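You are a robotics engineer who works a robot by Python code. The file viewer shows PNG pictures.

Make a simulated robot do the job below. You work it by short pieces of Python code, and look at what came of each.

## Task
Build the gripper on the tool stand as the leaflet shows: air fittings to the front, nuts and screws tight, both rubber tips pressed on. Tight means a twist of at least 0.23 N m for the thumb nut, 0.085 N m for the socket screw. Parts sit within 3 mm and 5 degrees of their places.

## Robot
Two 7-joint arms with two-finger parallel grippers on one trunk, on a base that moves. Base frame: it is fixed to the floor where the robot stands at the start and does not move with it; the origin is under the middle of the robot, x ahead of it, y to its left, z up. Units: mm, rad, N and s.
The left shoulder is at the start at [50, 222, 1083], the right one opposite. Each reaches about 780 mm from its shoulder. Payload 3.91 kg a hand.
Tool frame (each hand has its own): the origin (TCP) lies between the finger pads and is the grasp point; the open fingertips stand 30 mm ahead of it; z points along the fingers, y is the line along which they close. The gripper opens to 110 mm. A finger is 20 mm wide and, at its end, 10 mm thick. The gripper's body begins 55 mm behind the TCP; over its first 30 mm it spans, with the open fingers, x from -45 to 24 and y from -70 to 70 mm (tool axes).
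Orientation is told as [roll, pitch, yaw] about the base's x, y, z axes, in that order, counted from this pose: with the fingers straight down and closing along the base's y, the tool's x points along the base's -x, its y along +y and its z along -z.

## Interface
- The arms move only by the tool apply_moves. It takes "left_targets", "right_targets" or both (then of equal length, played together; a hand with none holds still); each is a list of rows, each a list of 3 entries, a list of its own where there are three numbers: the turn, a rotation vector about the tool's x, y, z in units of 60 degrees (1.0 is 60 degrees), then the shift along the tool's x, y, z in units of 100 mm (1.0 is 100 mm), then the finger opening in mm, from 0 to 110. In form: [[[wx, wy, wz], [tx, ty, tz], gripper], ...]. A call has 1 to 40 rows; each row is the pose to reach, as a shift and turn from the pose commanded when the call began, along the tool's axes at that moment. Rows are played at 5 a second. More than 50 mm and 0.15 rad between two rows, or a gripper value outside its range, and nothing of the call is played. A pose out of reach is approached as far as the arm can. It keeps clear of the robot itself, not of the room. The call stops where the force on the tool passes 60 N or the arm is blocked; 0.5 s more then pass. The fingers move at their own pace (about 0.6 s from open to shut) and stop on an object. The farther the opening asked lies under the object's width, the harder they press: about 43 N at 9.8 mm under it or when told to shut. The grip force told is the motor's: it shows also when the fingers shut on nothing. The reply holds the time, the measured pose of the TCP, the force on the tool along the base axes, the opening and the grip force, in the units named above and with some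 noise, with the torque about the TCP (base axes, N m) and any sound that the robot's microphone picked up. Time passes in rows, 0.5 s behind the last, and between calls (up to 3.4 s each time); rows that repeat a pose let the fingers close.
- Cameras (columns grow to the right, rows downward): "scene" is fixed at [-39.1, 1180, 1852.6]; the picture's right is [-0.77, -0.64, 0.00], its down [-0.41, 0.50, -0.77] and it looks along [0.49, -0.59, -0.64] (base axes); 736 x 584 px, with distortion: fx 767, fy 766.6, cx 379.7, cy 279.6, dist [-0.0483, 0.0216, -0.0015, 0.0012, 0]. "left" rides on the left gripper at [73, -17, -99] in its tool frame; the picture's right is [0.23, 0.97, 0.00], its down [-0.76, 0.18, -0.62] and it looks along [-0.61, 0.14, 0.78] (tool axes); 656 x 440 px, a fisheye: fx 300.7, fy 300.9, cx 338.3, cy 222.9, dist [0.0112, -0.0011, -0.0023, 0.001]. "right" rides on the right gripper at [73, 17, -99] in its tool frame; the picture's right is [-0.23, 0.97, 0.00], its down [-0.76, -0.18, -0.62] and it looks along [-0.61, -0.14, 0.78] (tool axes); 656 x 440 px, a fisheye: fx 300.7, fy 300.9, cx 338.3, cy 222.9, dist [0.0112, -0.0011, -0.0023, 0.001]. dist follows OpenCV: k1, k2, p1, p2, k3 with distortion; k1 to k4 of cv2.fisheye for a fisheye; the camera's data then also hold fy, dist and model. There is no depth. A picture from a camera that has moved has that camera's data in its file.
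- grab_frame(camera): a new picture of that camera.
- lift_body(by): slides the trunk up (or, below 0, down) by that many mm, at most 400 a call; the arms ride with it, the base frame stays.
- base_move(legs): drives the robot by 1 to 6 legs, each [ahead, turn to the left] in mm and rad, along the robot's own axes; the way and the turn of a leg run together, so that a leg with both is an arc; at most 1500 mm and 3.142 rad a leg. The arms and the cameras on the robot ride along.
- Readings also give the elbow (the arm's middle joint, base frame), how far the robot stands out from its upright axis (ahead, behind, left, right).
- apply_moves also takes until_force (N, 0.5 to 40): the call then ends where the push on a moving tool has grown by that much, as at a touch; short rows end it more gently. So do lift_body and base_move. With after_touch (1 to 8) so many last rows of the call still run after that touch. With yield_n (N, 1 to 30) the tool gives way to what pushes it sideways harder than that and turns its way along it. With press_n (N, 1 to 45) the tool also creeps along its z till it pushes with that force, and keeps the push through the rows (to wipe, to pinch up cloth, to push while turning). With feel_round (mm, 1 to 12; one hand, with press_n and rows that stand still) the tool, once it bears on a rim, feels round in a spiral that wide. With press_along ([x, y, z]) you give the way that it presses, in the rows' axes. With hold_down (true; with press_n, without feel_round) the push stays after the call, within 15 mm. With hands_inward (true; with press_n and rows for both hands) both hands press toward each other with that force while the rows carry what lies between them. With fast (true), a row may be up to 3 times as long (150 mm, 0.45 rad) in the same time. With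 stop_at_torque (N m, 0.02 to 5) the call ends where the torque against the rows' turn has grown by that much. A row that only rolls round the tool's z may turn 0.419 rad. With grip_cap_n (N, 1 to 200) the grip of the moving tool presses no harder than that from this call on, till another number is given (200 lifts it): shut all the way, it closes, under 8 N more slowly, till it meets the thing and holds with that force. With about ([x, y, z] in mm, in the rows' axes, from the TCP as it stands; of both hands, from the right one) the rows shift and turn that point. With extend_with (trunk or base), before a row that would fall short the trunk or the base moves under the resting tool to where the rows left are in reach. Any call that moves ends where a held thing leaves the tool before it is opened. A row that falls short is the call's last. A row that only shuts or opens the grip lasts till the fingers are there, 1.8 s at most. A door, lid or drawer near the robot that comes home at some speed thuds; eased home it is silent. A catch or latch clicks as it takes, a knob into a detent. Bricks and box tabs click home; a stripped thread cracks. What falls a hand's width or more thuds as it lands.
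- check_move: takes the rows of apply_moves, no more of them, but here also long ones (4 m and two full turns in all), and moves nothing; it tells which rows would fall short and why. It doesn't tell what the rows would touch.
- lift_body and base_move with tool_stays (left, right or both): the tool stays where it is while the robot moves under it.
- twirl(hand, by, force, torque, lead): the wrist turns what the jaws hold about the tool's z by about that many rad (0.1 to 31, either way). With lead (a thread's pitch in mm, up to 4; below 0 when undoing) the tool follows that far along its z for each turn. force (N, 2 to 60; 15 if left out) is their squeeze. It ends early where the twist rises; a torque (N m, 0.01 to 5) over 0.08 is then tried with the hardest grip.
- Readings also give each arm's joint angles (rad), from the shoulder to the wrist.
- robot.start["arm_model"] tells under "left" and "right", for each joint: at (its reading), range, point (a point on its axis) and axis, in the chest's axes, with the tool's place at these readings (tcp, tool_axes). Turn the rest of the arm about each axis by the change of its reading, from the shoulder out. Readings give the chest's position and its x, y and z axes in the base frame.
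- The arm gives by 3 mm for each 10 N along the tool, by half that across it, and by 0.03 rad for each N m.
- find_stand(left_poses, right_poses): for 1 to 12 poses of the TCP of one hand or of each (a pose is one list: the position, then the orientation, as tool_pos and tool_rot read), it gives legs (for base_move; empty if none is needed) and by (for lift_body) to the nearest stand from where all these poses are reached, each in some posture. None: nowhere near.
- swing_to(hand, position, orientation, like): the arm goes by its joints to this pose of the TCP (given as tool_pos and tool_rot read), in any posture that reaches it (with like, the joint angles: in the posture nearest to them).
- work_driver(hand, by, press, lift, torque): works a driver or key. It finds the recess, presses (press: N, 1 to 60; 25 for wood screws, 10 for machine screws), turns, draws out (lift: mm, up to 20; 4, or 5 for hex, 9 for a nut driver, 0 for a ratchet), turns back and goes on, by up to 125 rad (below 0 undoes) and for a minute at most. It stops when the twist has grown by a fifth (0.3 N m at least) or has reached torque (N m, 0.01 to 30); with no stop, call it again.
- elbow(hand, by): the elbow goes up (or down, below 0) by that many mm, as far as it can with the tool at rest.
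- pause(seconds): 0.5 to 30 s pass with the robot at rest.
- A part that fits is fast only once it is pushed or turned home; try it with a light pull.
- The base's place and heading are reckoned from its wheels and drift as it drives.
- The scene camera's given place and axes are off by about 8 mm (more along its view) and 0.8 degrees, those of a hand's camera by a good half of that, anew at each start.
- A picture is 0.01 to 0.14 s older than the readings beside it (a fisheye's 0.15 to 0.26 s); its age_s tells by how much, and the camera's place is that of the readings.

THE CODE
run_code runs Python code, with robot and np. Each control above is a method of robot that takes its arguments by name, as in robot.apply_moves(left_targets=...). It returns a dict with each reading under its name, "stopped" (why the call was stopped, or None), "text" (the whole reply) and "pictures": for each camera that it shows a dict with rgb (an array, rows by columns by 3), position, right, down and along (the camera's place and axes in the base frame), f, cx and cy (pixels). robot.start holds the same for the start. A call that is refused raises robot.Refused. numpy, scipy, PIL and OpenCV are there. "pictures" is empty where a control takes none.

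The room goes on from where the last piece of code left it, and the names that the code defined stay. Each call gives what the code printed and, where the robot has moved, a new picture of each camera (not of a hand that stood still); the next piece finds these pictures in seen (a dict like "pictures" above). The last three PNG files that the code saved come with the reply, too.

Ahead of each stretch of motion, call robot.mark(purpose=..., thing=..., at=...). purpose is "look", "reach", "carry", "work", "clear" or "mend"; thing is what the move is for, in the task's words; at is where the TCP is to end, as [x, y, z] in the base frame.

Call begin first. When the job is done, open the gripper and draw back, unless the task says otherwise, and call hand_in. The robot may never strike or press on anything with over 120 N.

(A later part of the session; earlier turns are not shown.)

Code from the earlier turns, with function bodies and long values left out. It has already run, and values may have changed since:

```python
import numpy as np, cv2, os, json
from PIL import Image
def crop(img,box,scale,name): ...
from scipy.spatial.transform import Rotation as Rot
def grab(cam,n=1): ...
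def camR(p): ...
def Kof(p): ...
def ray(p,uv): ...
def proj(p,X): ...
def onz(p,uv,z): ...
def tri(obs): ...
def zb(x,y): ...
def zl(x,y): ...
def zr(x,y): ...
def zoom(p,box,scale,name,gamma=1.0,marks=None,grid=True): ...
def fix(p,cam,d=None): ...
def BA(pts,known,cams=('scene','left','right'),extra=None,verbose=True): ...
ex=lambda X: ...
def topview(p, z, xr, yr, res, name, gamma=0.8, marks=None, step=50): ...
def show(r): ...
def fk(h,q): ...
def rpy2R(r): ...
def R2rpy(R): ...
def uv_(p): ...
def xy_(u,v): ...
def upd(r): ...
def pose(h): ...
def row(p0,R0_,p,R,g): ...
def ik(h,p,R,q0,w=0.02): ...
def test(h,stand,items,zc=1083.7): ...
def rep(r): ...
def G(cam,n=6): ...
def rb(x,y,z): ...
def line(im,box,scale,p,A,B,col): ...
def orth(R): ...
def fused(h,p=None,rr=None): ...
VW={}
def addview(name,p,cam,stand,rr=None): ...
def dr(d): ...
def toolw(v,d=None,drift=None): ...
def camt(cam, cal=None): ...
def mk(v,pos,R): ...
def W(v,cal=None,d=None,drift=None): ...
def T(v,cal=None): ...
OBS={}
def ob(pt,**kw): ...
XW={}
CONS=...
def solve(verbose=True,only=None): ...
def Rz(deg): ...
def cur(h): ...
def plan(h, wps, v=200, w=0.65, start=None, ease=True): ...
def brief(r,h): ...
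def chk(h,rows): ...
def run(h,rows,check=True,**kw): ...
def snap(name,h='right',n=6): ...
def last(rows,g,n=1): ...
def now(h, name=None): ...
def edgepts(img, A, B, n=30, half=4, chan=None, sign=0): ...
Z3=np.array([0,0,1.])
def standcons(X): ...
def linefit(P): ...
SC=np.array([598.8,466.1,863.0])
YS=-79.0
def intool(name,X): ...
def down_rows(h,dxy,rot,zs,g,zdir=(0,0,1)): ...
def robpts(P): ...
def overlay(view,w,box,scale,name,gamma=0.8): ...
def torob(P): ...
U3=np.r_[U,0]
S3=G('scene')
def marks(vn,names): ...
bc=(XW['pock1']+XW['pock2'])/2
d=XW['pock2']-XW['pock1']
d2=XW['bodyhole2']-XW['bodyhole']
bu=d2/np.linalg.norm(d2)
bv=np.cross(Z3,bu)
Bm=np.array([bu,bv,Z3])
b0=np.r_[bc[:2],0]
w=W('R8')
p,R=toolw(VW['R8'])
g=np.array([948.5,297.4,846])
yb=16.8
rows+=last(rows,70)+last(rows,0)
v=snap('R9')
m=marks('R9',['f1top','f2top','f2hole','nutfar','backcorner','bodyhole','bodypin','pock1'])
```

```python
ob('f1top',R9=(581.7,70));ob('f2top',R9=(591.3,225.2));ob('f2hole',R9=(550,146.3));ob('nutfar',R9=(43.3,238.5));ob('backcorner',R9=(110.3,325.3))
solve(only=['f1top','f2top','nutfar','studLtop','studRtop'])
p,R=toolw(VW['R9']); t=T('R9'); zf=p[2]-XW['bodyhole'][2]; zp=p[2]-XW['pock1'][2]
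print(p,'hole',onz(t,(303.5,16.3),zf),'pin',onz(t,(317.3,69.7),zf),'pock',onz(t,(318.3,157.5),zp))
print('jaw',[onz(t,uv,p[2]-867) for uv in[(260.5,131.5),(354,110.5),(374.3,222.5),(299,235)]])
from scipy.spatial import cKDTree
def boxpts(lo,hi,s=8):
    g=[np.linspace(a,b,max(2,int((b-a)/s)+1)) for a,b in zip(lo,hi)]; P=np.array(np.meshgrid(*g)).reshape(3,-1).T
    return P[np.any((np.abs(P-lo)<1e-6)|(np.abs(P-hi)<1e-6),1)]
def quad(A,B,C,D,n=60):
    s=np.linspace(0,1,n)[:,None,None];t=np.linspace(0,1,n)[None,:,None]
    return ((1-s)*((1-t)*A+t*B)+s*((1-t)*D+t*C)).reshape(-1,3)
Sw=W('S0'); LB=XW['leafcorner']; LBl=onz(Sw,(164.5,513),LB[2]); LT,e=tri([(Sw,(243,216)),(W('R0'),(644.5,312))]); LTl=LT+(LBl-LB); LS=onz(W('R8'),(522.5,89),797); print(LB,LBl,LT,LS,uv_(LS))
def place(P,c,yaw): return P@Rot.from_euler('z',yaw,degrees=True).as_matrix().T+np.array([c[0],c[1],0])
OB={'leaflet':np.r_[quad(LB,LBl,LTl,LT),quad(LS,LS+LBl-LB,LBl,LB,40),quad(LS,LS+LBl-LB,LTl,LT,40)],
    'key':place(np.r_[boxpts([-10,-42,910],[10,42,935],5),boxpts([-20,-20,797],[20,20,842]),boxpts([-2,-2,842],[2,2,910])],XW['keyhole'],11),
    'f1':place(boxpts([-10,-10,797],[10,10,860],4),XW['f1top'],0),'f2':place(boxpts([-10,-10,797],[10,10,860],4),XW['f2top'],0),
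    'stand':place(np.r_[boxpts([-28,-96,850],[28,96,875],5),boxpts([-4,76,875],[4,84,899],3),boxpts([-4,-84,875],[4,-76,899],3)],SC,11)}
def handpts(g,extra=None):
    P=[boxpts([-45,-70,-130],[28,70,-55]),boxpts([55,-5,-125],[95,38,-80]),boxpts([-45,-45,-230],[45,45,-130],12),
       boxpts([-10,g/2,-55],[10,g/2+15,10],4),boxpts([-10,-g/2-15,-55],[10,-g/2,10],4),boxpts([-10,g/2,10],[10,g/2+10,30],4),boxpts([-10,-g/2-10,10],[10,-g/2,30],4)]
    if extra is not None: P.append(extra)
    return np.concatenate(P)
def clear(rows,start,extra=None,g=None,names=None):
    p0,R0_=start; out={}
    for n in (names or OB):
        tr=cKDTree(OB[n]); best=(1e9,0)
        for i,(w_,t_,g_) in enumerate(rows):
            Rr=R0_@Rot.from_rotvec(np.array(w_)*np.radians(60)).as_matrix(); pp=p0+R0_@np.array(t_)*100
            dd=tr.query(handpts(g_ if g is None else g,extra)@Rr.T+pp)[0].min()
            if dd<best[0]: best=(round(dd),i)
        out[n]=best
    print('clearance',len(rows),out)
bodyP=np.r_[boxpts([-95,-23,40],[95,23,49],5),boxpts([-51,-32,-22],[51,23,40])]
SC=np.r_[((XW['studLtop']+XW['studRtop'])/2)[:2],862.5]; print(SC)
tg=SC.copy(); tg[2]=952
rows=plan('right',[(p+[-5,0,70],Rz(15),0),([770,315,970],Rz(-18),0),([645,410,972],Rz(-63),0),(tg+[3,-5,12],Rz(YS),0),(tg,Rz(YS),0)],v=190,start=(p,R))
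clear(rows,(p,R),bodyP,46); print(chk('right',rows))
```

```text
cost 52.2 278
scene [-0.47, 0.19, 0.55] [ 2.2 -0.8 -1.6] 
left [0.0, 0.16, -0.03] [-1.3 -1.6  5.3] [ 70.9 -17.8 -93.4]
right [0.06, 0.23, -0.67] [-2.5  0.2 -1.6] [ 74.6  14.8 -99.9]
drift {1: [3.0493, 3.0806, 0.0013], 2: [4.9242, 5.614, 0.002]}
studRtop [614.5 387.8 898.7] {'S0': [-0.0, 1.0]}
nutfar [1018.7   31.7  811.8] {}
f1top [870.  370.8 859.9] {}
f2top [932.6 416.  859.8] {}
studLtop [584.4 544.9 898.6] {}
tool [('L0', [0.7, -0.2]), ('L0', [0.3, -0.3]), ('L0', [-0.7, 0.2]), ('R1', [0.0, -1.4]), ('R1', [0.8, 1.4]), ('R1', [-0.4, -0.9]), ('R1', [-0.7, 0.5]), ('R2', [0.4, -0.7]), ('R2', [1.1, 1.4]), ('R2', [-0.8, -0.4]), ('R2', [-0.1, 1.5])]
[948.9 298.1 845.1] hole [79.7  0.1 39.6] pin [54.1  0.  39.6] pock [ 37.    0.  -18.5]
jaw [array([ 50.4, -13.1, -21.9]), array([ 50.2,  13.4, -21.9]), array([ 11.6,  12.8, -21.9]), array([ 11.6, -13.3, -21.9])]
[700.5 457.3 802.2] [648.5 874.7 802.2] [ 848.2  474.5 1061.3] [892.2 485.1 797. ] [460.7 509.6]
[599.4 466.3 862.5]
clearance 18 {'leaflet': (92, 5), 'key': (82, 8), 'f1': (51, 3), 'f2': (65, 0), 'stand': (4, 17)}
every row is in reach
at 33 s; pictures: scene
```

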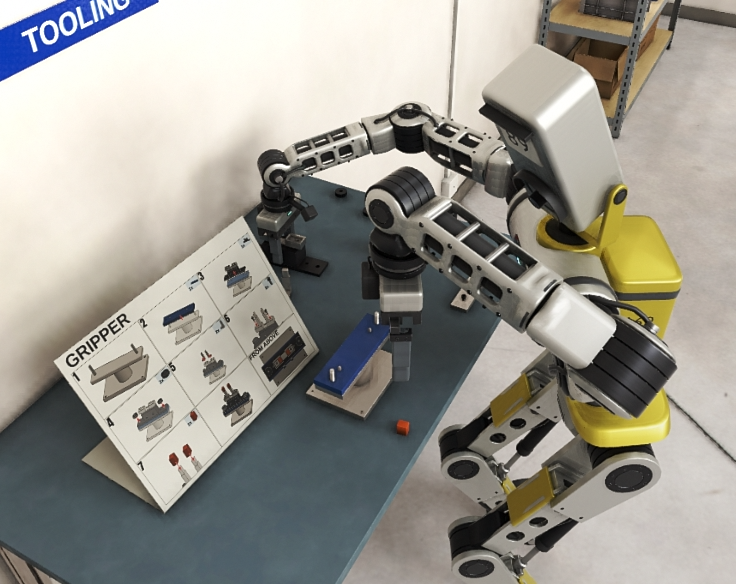

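```python
tg=SC.copy(); tg[2]=954
rows=plan('right',[(p+[-5,0,70],Rz(15),0),([770,315,972],Rz(-18),0),([645,410,975],Rz(-63),0),(tg+[3,-5,12],Rz(YS),0),(tg,Rz(YS),0)],v=190,start=(p,R))
robot.mark(purpose='carry',thing='gripper body',at=[SC[0],SC[1],923])
r=run('right',rows)
v=snap('R10')
m=marks('R10',['studLtop','bolt4','bolt2','leafcorner','f1top','f1hole'])
zoom(v,(225,0,425,130),6.5,'a.png',0.6,m)
zoom(v,(440,90,630,260),6,'b.png',0.7,m)
```

```text
t 36.8 stop None | world [600.  466.9 952.8] rpy [0.25, 0.04, -79.03] F [-0.7, -0.8, -5.9] Tq [0.0, 0.02, 0.01] w 45.7 43.3 q [1.97, 0.312, -1.815, 1.812, -1.229, 1.379, 0.37] chest z 1083.6
   > right joints allow a turn about the tool's z of: [3.316, -3.316]
   > stops so far: 1
R10 {'studLtop': [306.3, 17.9], 'bolt4': [386.8, 17.1], 'bolt2': [257.6, 46.7], 'leafcorner': [453.0, 122.1], 'f1top': [588.2, 231.4], 'f1hole': [563.3, 194.8]}
at 37 s; pictures: scene, right, a.png, b.png
```

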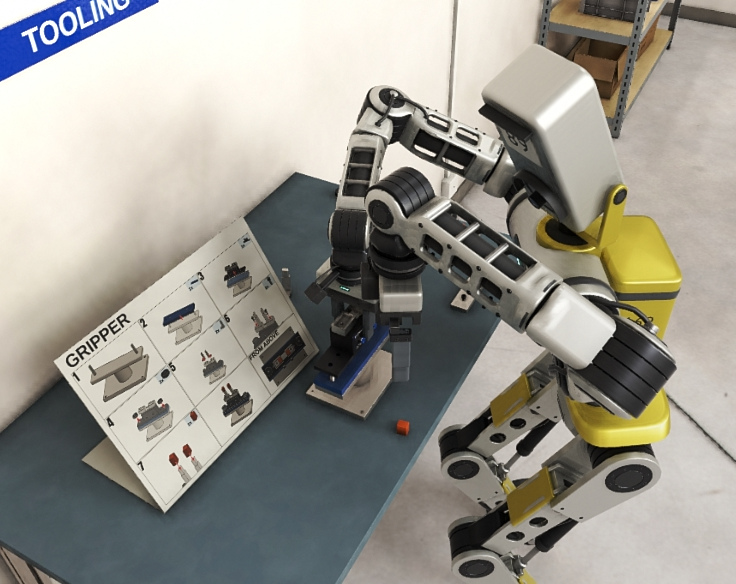

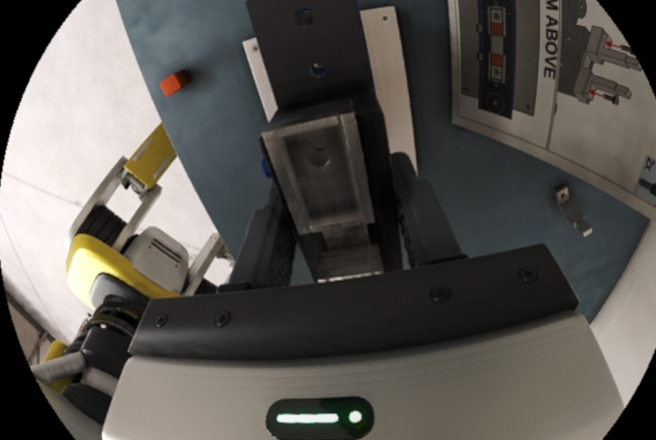

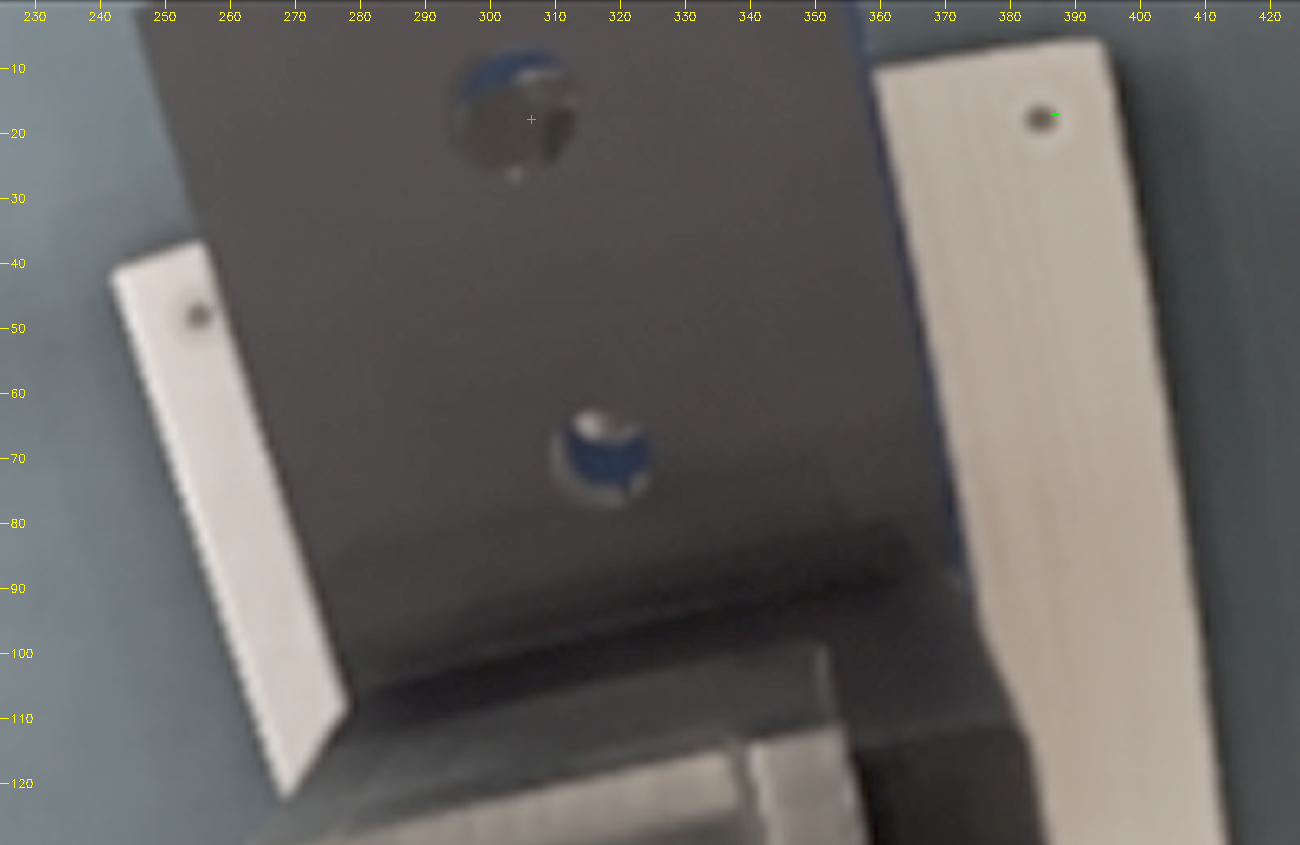

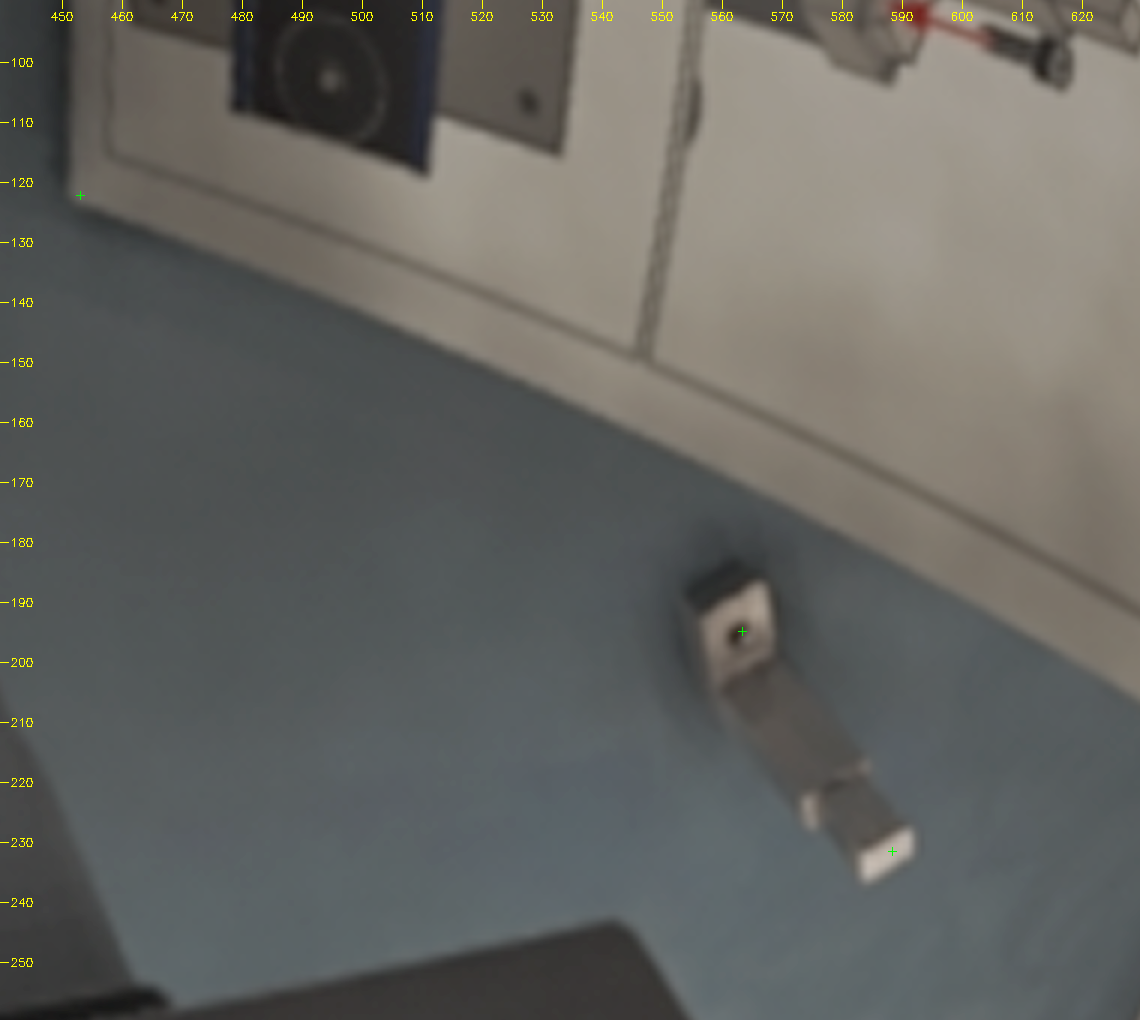

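```python
ob('bolt4',R10=(384.8,17.8));ob('bolt2',R10=(255.2,48.1));ob('leafcorner',R10=(451,123.5));ob('f1hole',R10=(562.9,195.6));ob('f1top',R10=(587.3,232.2))
solve(only=['studLtop','studRtop'])
print('studs in tool',intool('R10',XW['studLtop']),intool('R10',XW['studRtop']))
t=T('R10'); print('hole',onz(t,(303.3,16.7),39.6),'pin',onz(t,(317.3,70),39.6),'pock',onz(t,(318.8,157.5),-18.5))
w=W('R10');p,R=toolw(VW['R10']);print(p,np.degrees(R2rpy(R)).round(2).tolist(), proj(w,XW['studLtop']))
SC=np.r_[((XW['studLtop']+XW['studRtop'])/2)[:2],862.5]
e=np.r_[edgepts(v['rgb'],(396,12),(406,80),12,3),edgepts(v['rgb'],(406,80),(415,150),16,3)]; c,a,s_=linefit(onz(w,e,XW['bolt1'][2])); print('base edge',(c-SC)@U3,a,s_)
e=edgepts(v['rgb'],(243,46),(266,117),16,3); c,a,s_=linefit(onz(w,e,XW['bolt1'][2])); print('front base edge',(c-SC)@U3,a,s_)
zd=R.T@np.array([0,0,-1.]); print(zd.round(4).tolist())
```

```text
cost 56.3 288
scene [-0.47, 0.17, 0.54] [ 2.5 -0.8 -1.9] 
left [0.01, 0.17, -0.04] [-1.2 -1.6  5. ] [ 71.1 -17.8 -93.7]
right [0.05, 0.25, -0.68] [-2.5  0.1 -1.8] [  74.8   14.8 -100.1]
drift {1: [3.0011, 3.1717, 0.0014], 2: [5.4415, 6.1787, 0.0012]}
studRtop [614.3 388.  899.1] {'S0': [-0.0, 1.0]}
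studLtop [584.1 545.1 899. ] {}
tool [('L0', [0.8, -0.0]), ('L0', [-0.1, -0.2]), ('L0', [-1.0, 0.3]), ('R1', [0.1, -1.3]), ('R1', [0.8, 1.4]), ('R1', [-0.7, -0.7]), ('R1', [-0.9, 0.6]), ('R2', [0.5, -0.6]), ('R2', [1.1, 1.5]), ('R2', [-1.1, -0.2]), ('R2', [-0.3, 1.7])]
studs in tool [78.7 -2.  53.4] [-81.3  -1.9  53.1]
hole [79.7 -0.  39.6] pin [54.1  0.1 39.6] pock [ 37.1   0.2 -18.5]
[600.6 468.1 952.3] [0.28, 0.08, -79.13] [303.1  19.8]
base edge 59.54884454149537 100.86568883898752 0.09644290324137392
front base edge -60.02036497017193 100.71756442628242 0.0513466773224388
[-0.0013, -0.0049, 1.0]
at 37 s; pictures: none, as the robot has not moved
```

```python
zs=[0.5,2,3.5,4.7,5.9,7.1,8.5,10,12,14.5,17,19,20.5,22,23.5,25,26.5,28,29,30,31,32,33,34]
rows=down_rows('right',(-0.95,-1.75),(0.003,-0.001,0.001),zs,0,zd)
r=run('right',rows,until_force=8)
v=snap('R11')
zoom(v,(225,0,425,130),6.5,'a.png',0.6)
S2=G('scene'); zoom(S2,(295,280,420,425),8,'b.png',0.7)
```

```text
t 42.1 stop stopped in row 24 (right hand): the force on the tool changed by as much as was asked; the commanded pose now lies on the row's line, as far along as the tool got | world [599.2 466.2 924.6] rpy [-0.04, 0.13, -79.05] F [0.1, -0.3, -4.6] Tq [0.12, -0.02, -0.01] w 45.7 43.7 q [1.92, 0.309, -1.85, 1.831, -1.285, 1.33, 0.391] chest z 1083.6
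   > right joints allow a turn about the tool's z of: [3.142, -3.316]
   > stops so far: 1
   > stopped in row 24 (right hand): the force on the tool changed by as much as was asked; the commanded pose now lies on the row's line, as far along as the tool got
at 42 s; pictures: scene, right, a.png, b.png
```

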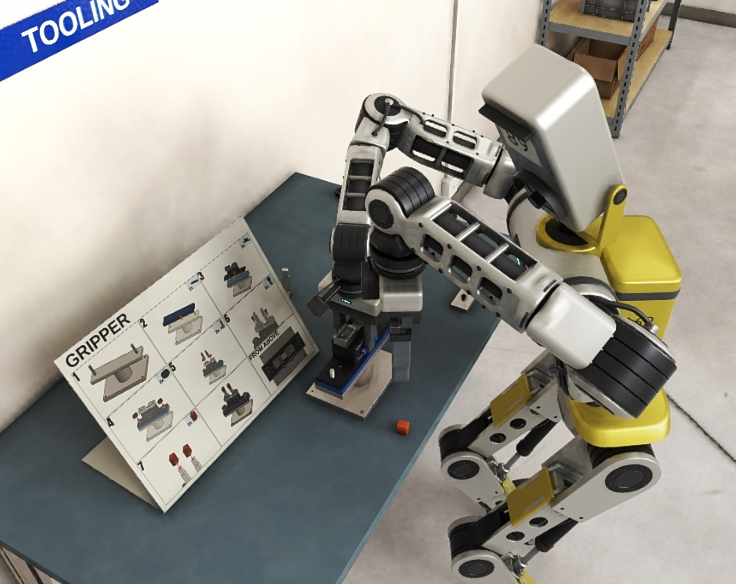

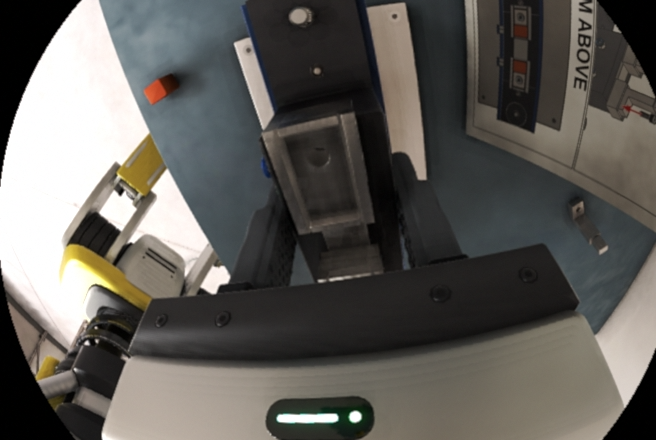

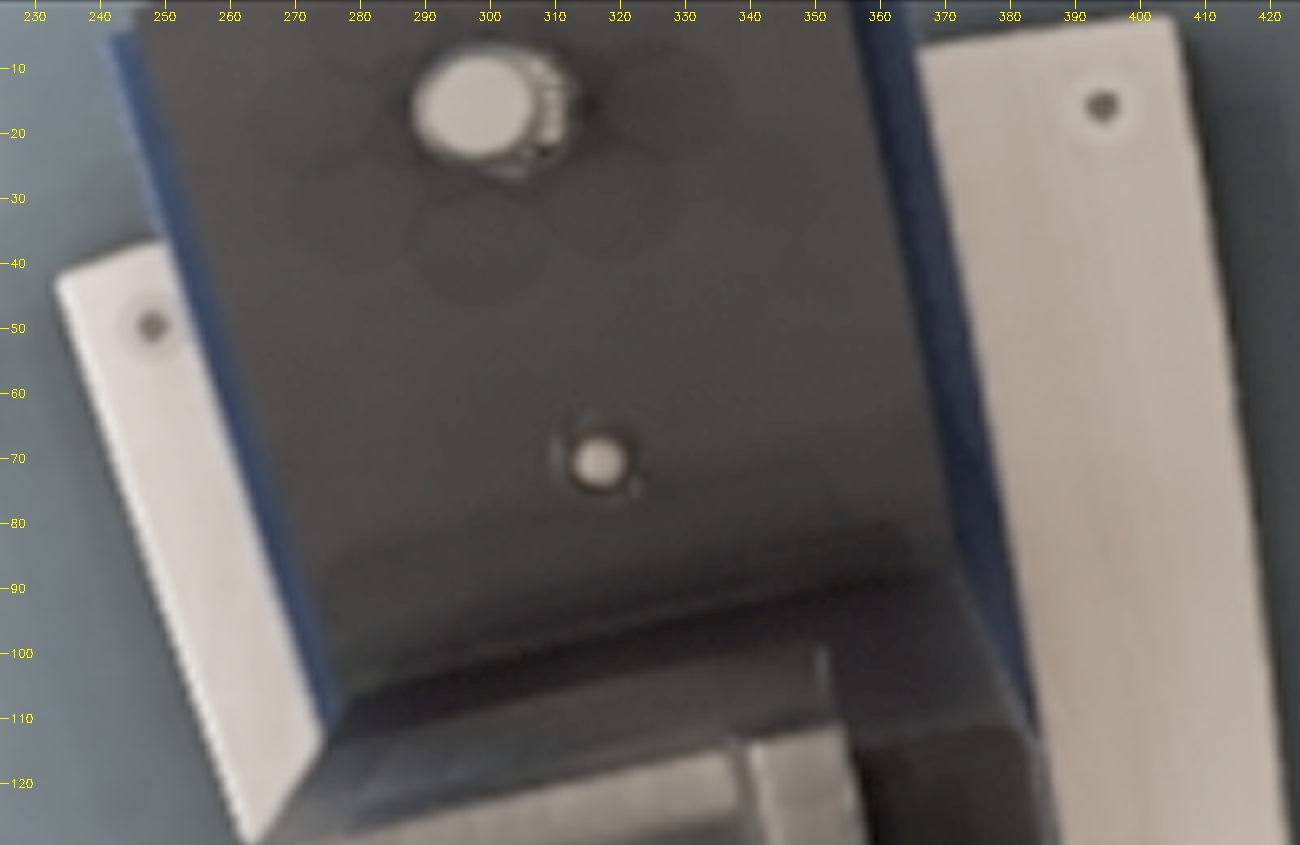

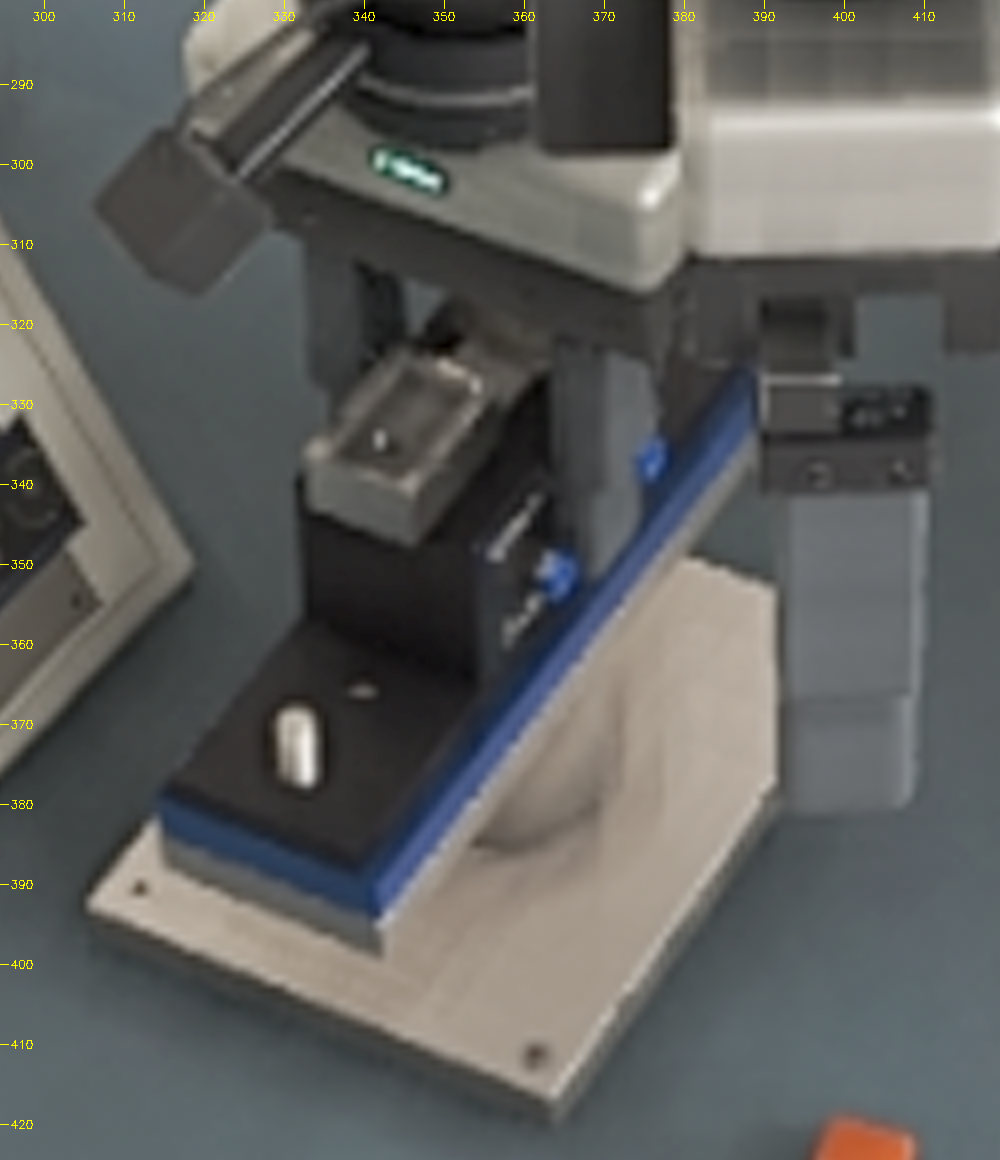

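```python
ob('bolt4',R11=(394.3,15.8));ob('bolt2',R11=(248.1,49.7));ob('studLtop',R11=(297.7,15.8))
solve(only=['studLtop','studRtop'])
def onx(p,uv,x):
    d=ray(p,uv);o=p['position'];return o+d*(x-o[0])/d[0]
t=T('R7')
zoom(VW['R7'],(400,135,520,275),7,'a.png',0.6)
for uv in[(411,149),(419,148),(430,148.5),(445,174),(458,174.5),(470,197),(500,246),(459,260),(469,256)]: print(uv,onx(t,uv,10)-[0,35.35,0])
Sw=W('S0'); p,R=toolw(VW['L2'])
im=zoom(S3,(500,290,570,390),10,None,0.6); Image.fromarray(im).save('b.png')
im=zoom(VW['R1'],(130,170,260,320),7,'c.png',0.6)
w=W('R8'); 
for n,pp in(('nutnear',[(118,88),(138.5,88),(127,75.5),(130,101)]),):
    print([np.linalg.norm(onz(w,uv,XW[n][2])-XW[n]).round(1) for uv in pp])
```

```text
cost 59.0 294
scene [-0.47, 0.17, 0.53] [ 2.7 -0.8 -1.9] 
left [0.02, 0.18, -0.04] [-1.2 -1.6  4.8] [ 71.2 -17.8 -93.9]
right [0.04, 0.23, -0.69] [-2.4  0.1 -1.9] [  74.8   14.9 -100.1]
drift {1: [2.9431, 3.1528, 0.0015], 2: [5.614, 6.3584, 0.0009]}
studRtop [614.2 388.  899.4] {'S0': [-0.0, 1.0]}
studLtop [583.9 545.1 899.3] {}
tool [('L0', [1.0, 0.1]), ('L0', [-0.2, -0.2]), ('L0', [-1.1, 0.3]), ('R1', [0.1, -1.3]), ('R1', [0.8, 1.5]), ('R1', [-0.8, -0.6]), ('R1', [-1.0, 0.7]), ('R2', [0.4, -0.6]), ('R2', [1.1, 1.5]), ('R2', [-1.2, -0.1]), ('R2', [-0.5, 1.8])]
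(411, 149) [10.   0.5 30.7]
(419, 148) [10.   4.4 30.4]
(430, 148.5) [10.   9.3 28.1]
(445, 174) [10.   9.3  3.4]
(458, 174.5) [10.  14.3  1.5]
(470, 197) [ 10.   13.7 -14.7]
(500, 246) [ 10.   14.4 -40.9]
(459, 260) [ 10.    0.4 -43.2]
(469, 256) [ 10.    3.8 -42.4]
[np.float64(14.7), np.float64(15.6), np.float64(15.9), np.float64(14.3)]
at 42 s; pictures: a.png, b.png, c.png
```

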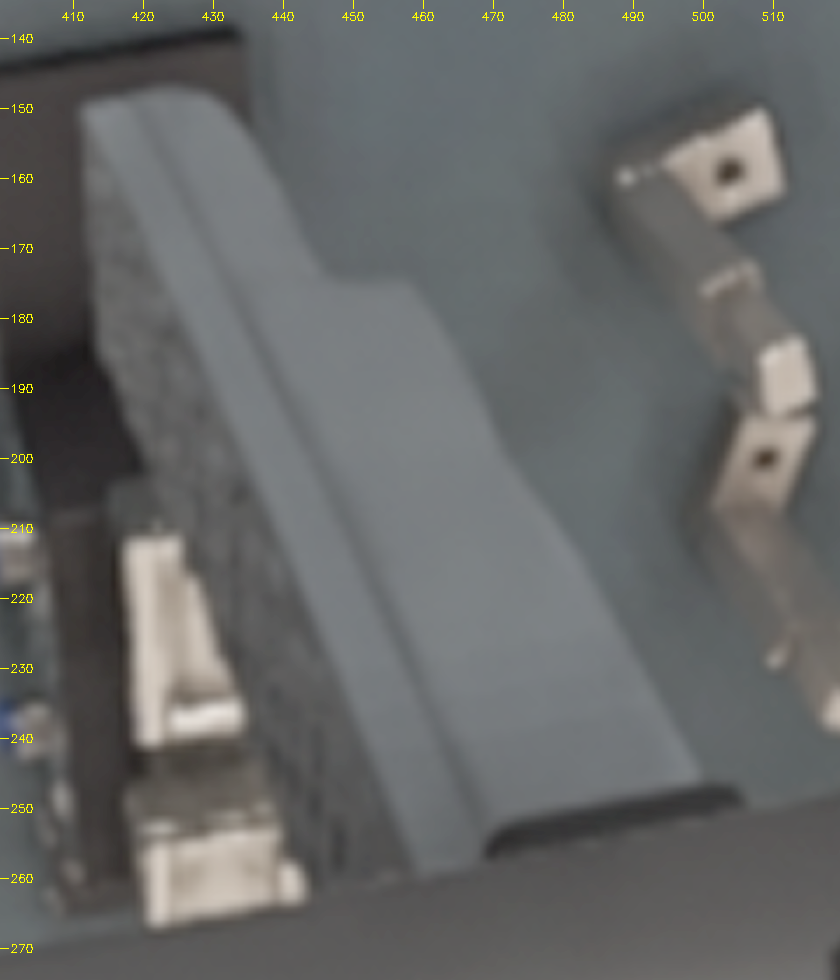

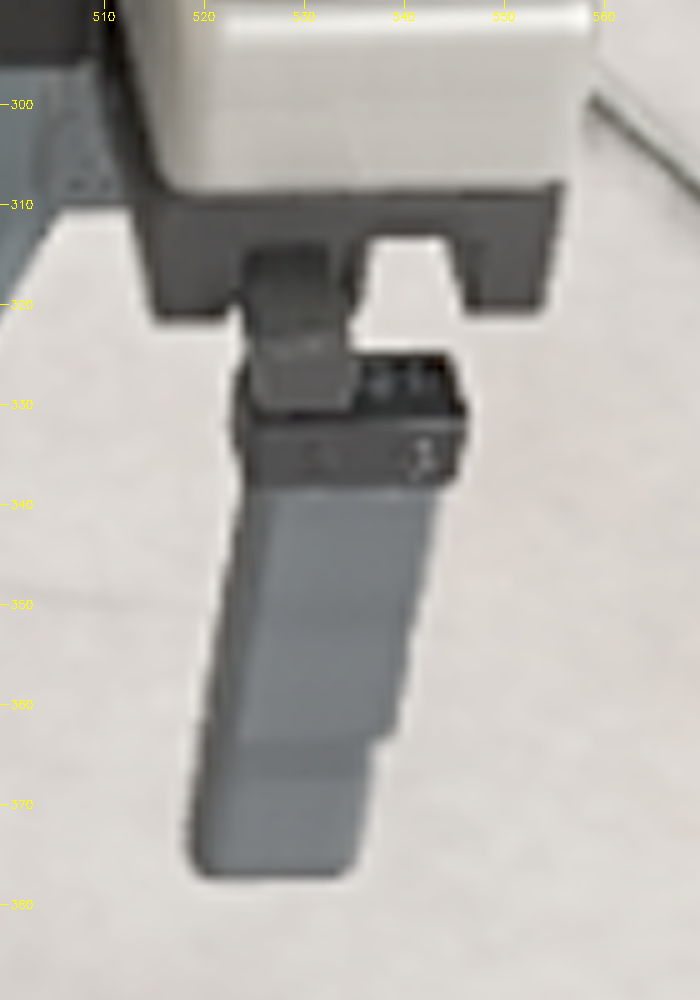

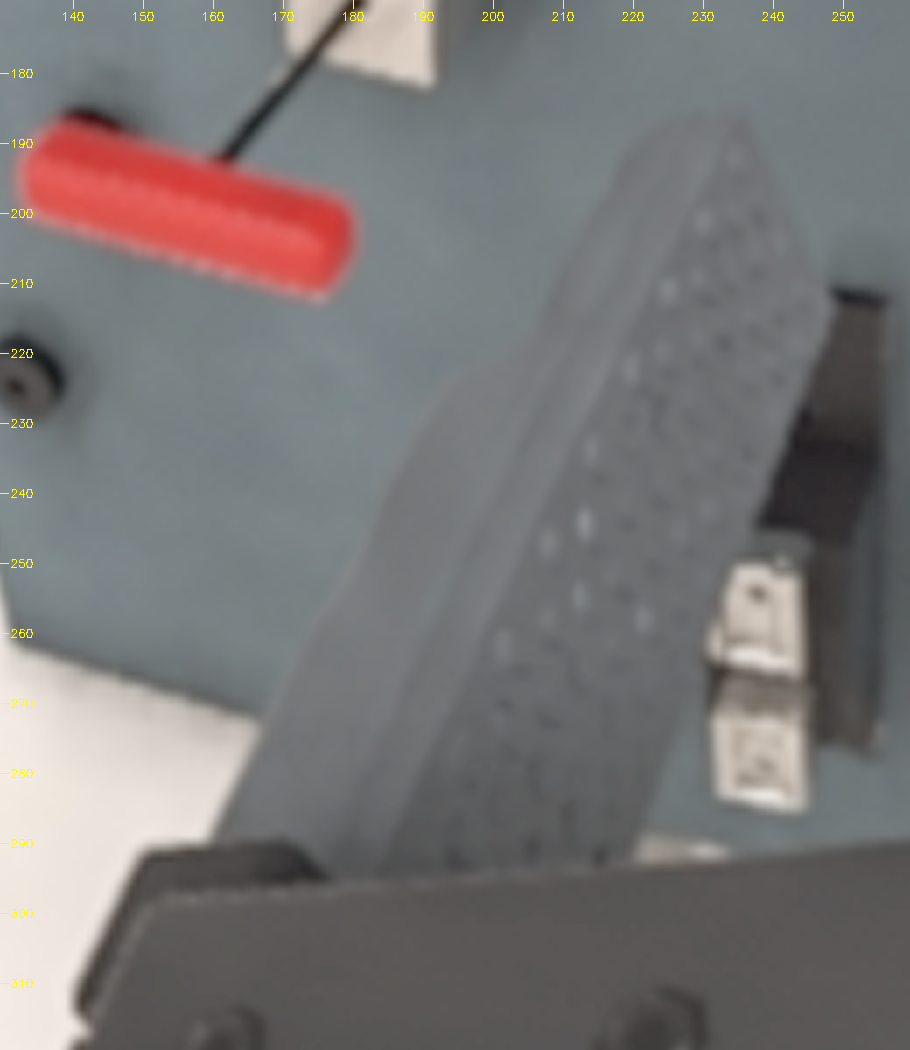

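```python
OB['body']=place(np.r_[boxpts([-23,-95,875],[23,95,883],4),boxpts([-23,-41,883],[23,41,924],4),boxpts([-13.5,-51,924],[13.5,51,945.5],2),boxpts([-33,-26,898],[-23,-14,910],4),boxpts([-33,14,898],[-23,26,910],4)],SC,10.8)
def handpts(g,extra=None):
    P=[boxpts([-45,-70,-130],[28,70,-55]),boxpts([55,-5,-125],[95,38,-80]),boxpts([-45,-45,-230],[45,45,-130],12),
       boxpts([-10,g/2,-42],[10,g/2+14.5,2],2),boxpts([-10,-g/2-14.5,-42],[10,-g/2,2],2),boxpts([-10,g/2,2],[10,g/2+10,30.5],2),boxpts([-10,-g/2-10,2],[10,-g/2,30.5],2),
       boxpts([-13,g/2,-55],[13,g/2+17,-42],3),boxpts([-13,-g/2-17,-55],[13,-g/2,-42],3)]
    if extra is not None: P.append(extra)
    return np.concatenate(P)
p,R=toolw(VW['R11'])
robot.mark(purpose='clear',thing='gripper body',at=[p[0],p[1],990])
r=run('right',[[[0,0,0],[0,0,0],64]]+[[[0,0,0],[0,0,-z/100],64] for z in(10,35,62)],check=False)
p,R=cur('right'); n=XW['nutnear'].copy(); n[2]=830.5; print(n)
rows=plan('right',[([690,390,1000],Rz(-76),60),([875,215,975],Rz(-72),54),(n+[0,5,65],Rz(-70),52),(n+[0,0,25],Rz(-70),52)],v=200,start=(p,R))
clear(rows,(p,R)); print(chk('right',rows))
```

```text
t 43.6 stop None | world [599.7 465.3 986.6] rpy [-0.08, 0.08, -79.09] F [0.0, -0.4, -1.3] Tq [0.0, -0.03, 0.01] w 63.9 0.0 q [2.009, 0.325, -1.754, 1.791, -1.171, 1.449, 0.353] chest z 1083.7
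   > right joints allow a turn about the tool's z of: [3.316, -3.316]
   > stops so far: 1
[914.5  50.7 830.5]
clearance 17 {'leaflet': (79, 6), 'key': (48, 9), 'f1': (112, 6), 'f2': (158, 7), 'stand': (70, 1), 'body': (16, 0)}
every row is in reach
at 44 s; pictures: scene, right
```

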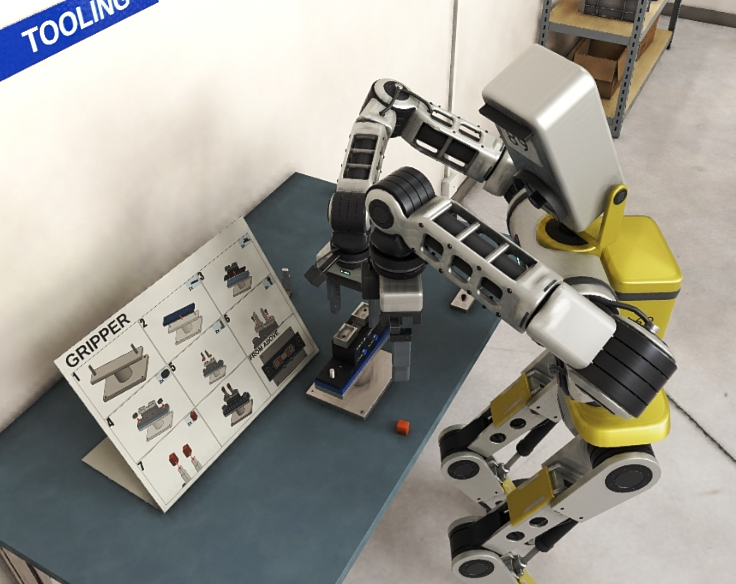

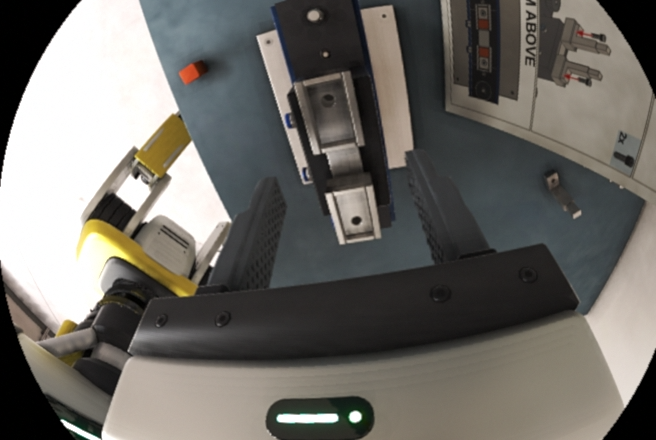

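```python
v=snap('R12')
robot.mark(purpose='reach',thing='thumb nut',at=n.tolist())
r=run('right',rows)
v=snap('R13')
m=marks('R12',['studLtop','bolt4','bolt2','bolt3','bolt1','leafcorner','f1top','f1hole'])
zoom(VW['R12'],(250,0,420,130),7.5,'a.png',0.7,m)
zoom(VW['R12'],(270,130,430,255),7.5,'b.png',0.7,m)
m=marks('R13',['nutnear','nutfar'])
zoom(v,(270,90,570,260),4.5,'c.png',0.55,m)
```

```text
t 47.4 stop None | world [911.4  50.  855.9] rpy [0.1, -0.27, -70.14] F [0.2, -1.1, -0.5] Tq [0.01, -0.02, 0.03] w 53.1 0.0 q [1.792, 1.609, -1.911, 1.623, -1.592, 1.452, -1.19] chest z 1086.0
   > right joints allow a turn about the tool's z of: [4.189, -1.745]
   > stops so far: 1
R12 {'studLtop': [312.0, 15.7], 'bolt4': [382.1, 15.5], 'bolt2': [267.3, 41.5], 'bolt3': [404.2, 157.5], 'bolt1': [308.2, 175.2], 'leafcorner': [443.1, 109.8], 'f1top': [574.9, 213.1], 'f1hole': [551.1, 179.8]}
R13 {'nutnear': [347.5, 166.9], 'nutfar': [498.7, 215.3]}
at 47 s; pictures: scene, right, a.png, b.png, c.png
```

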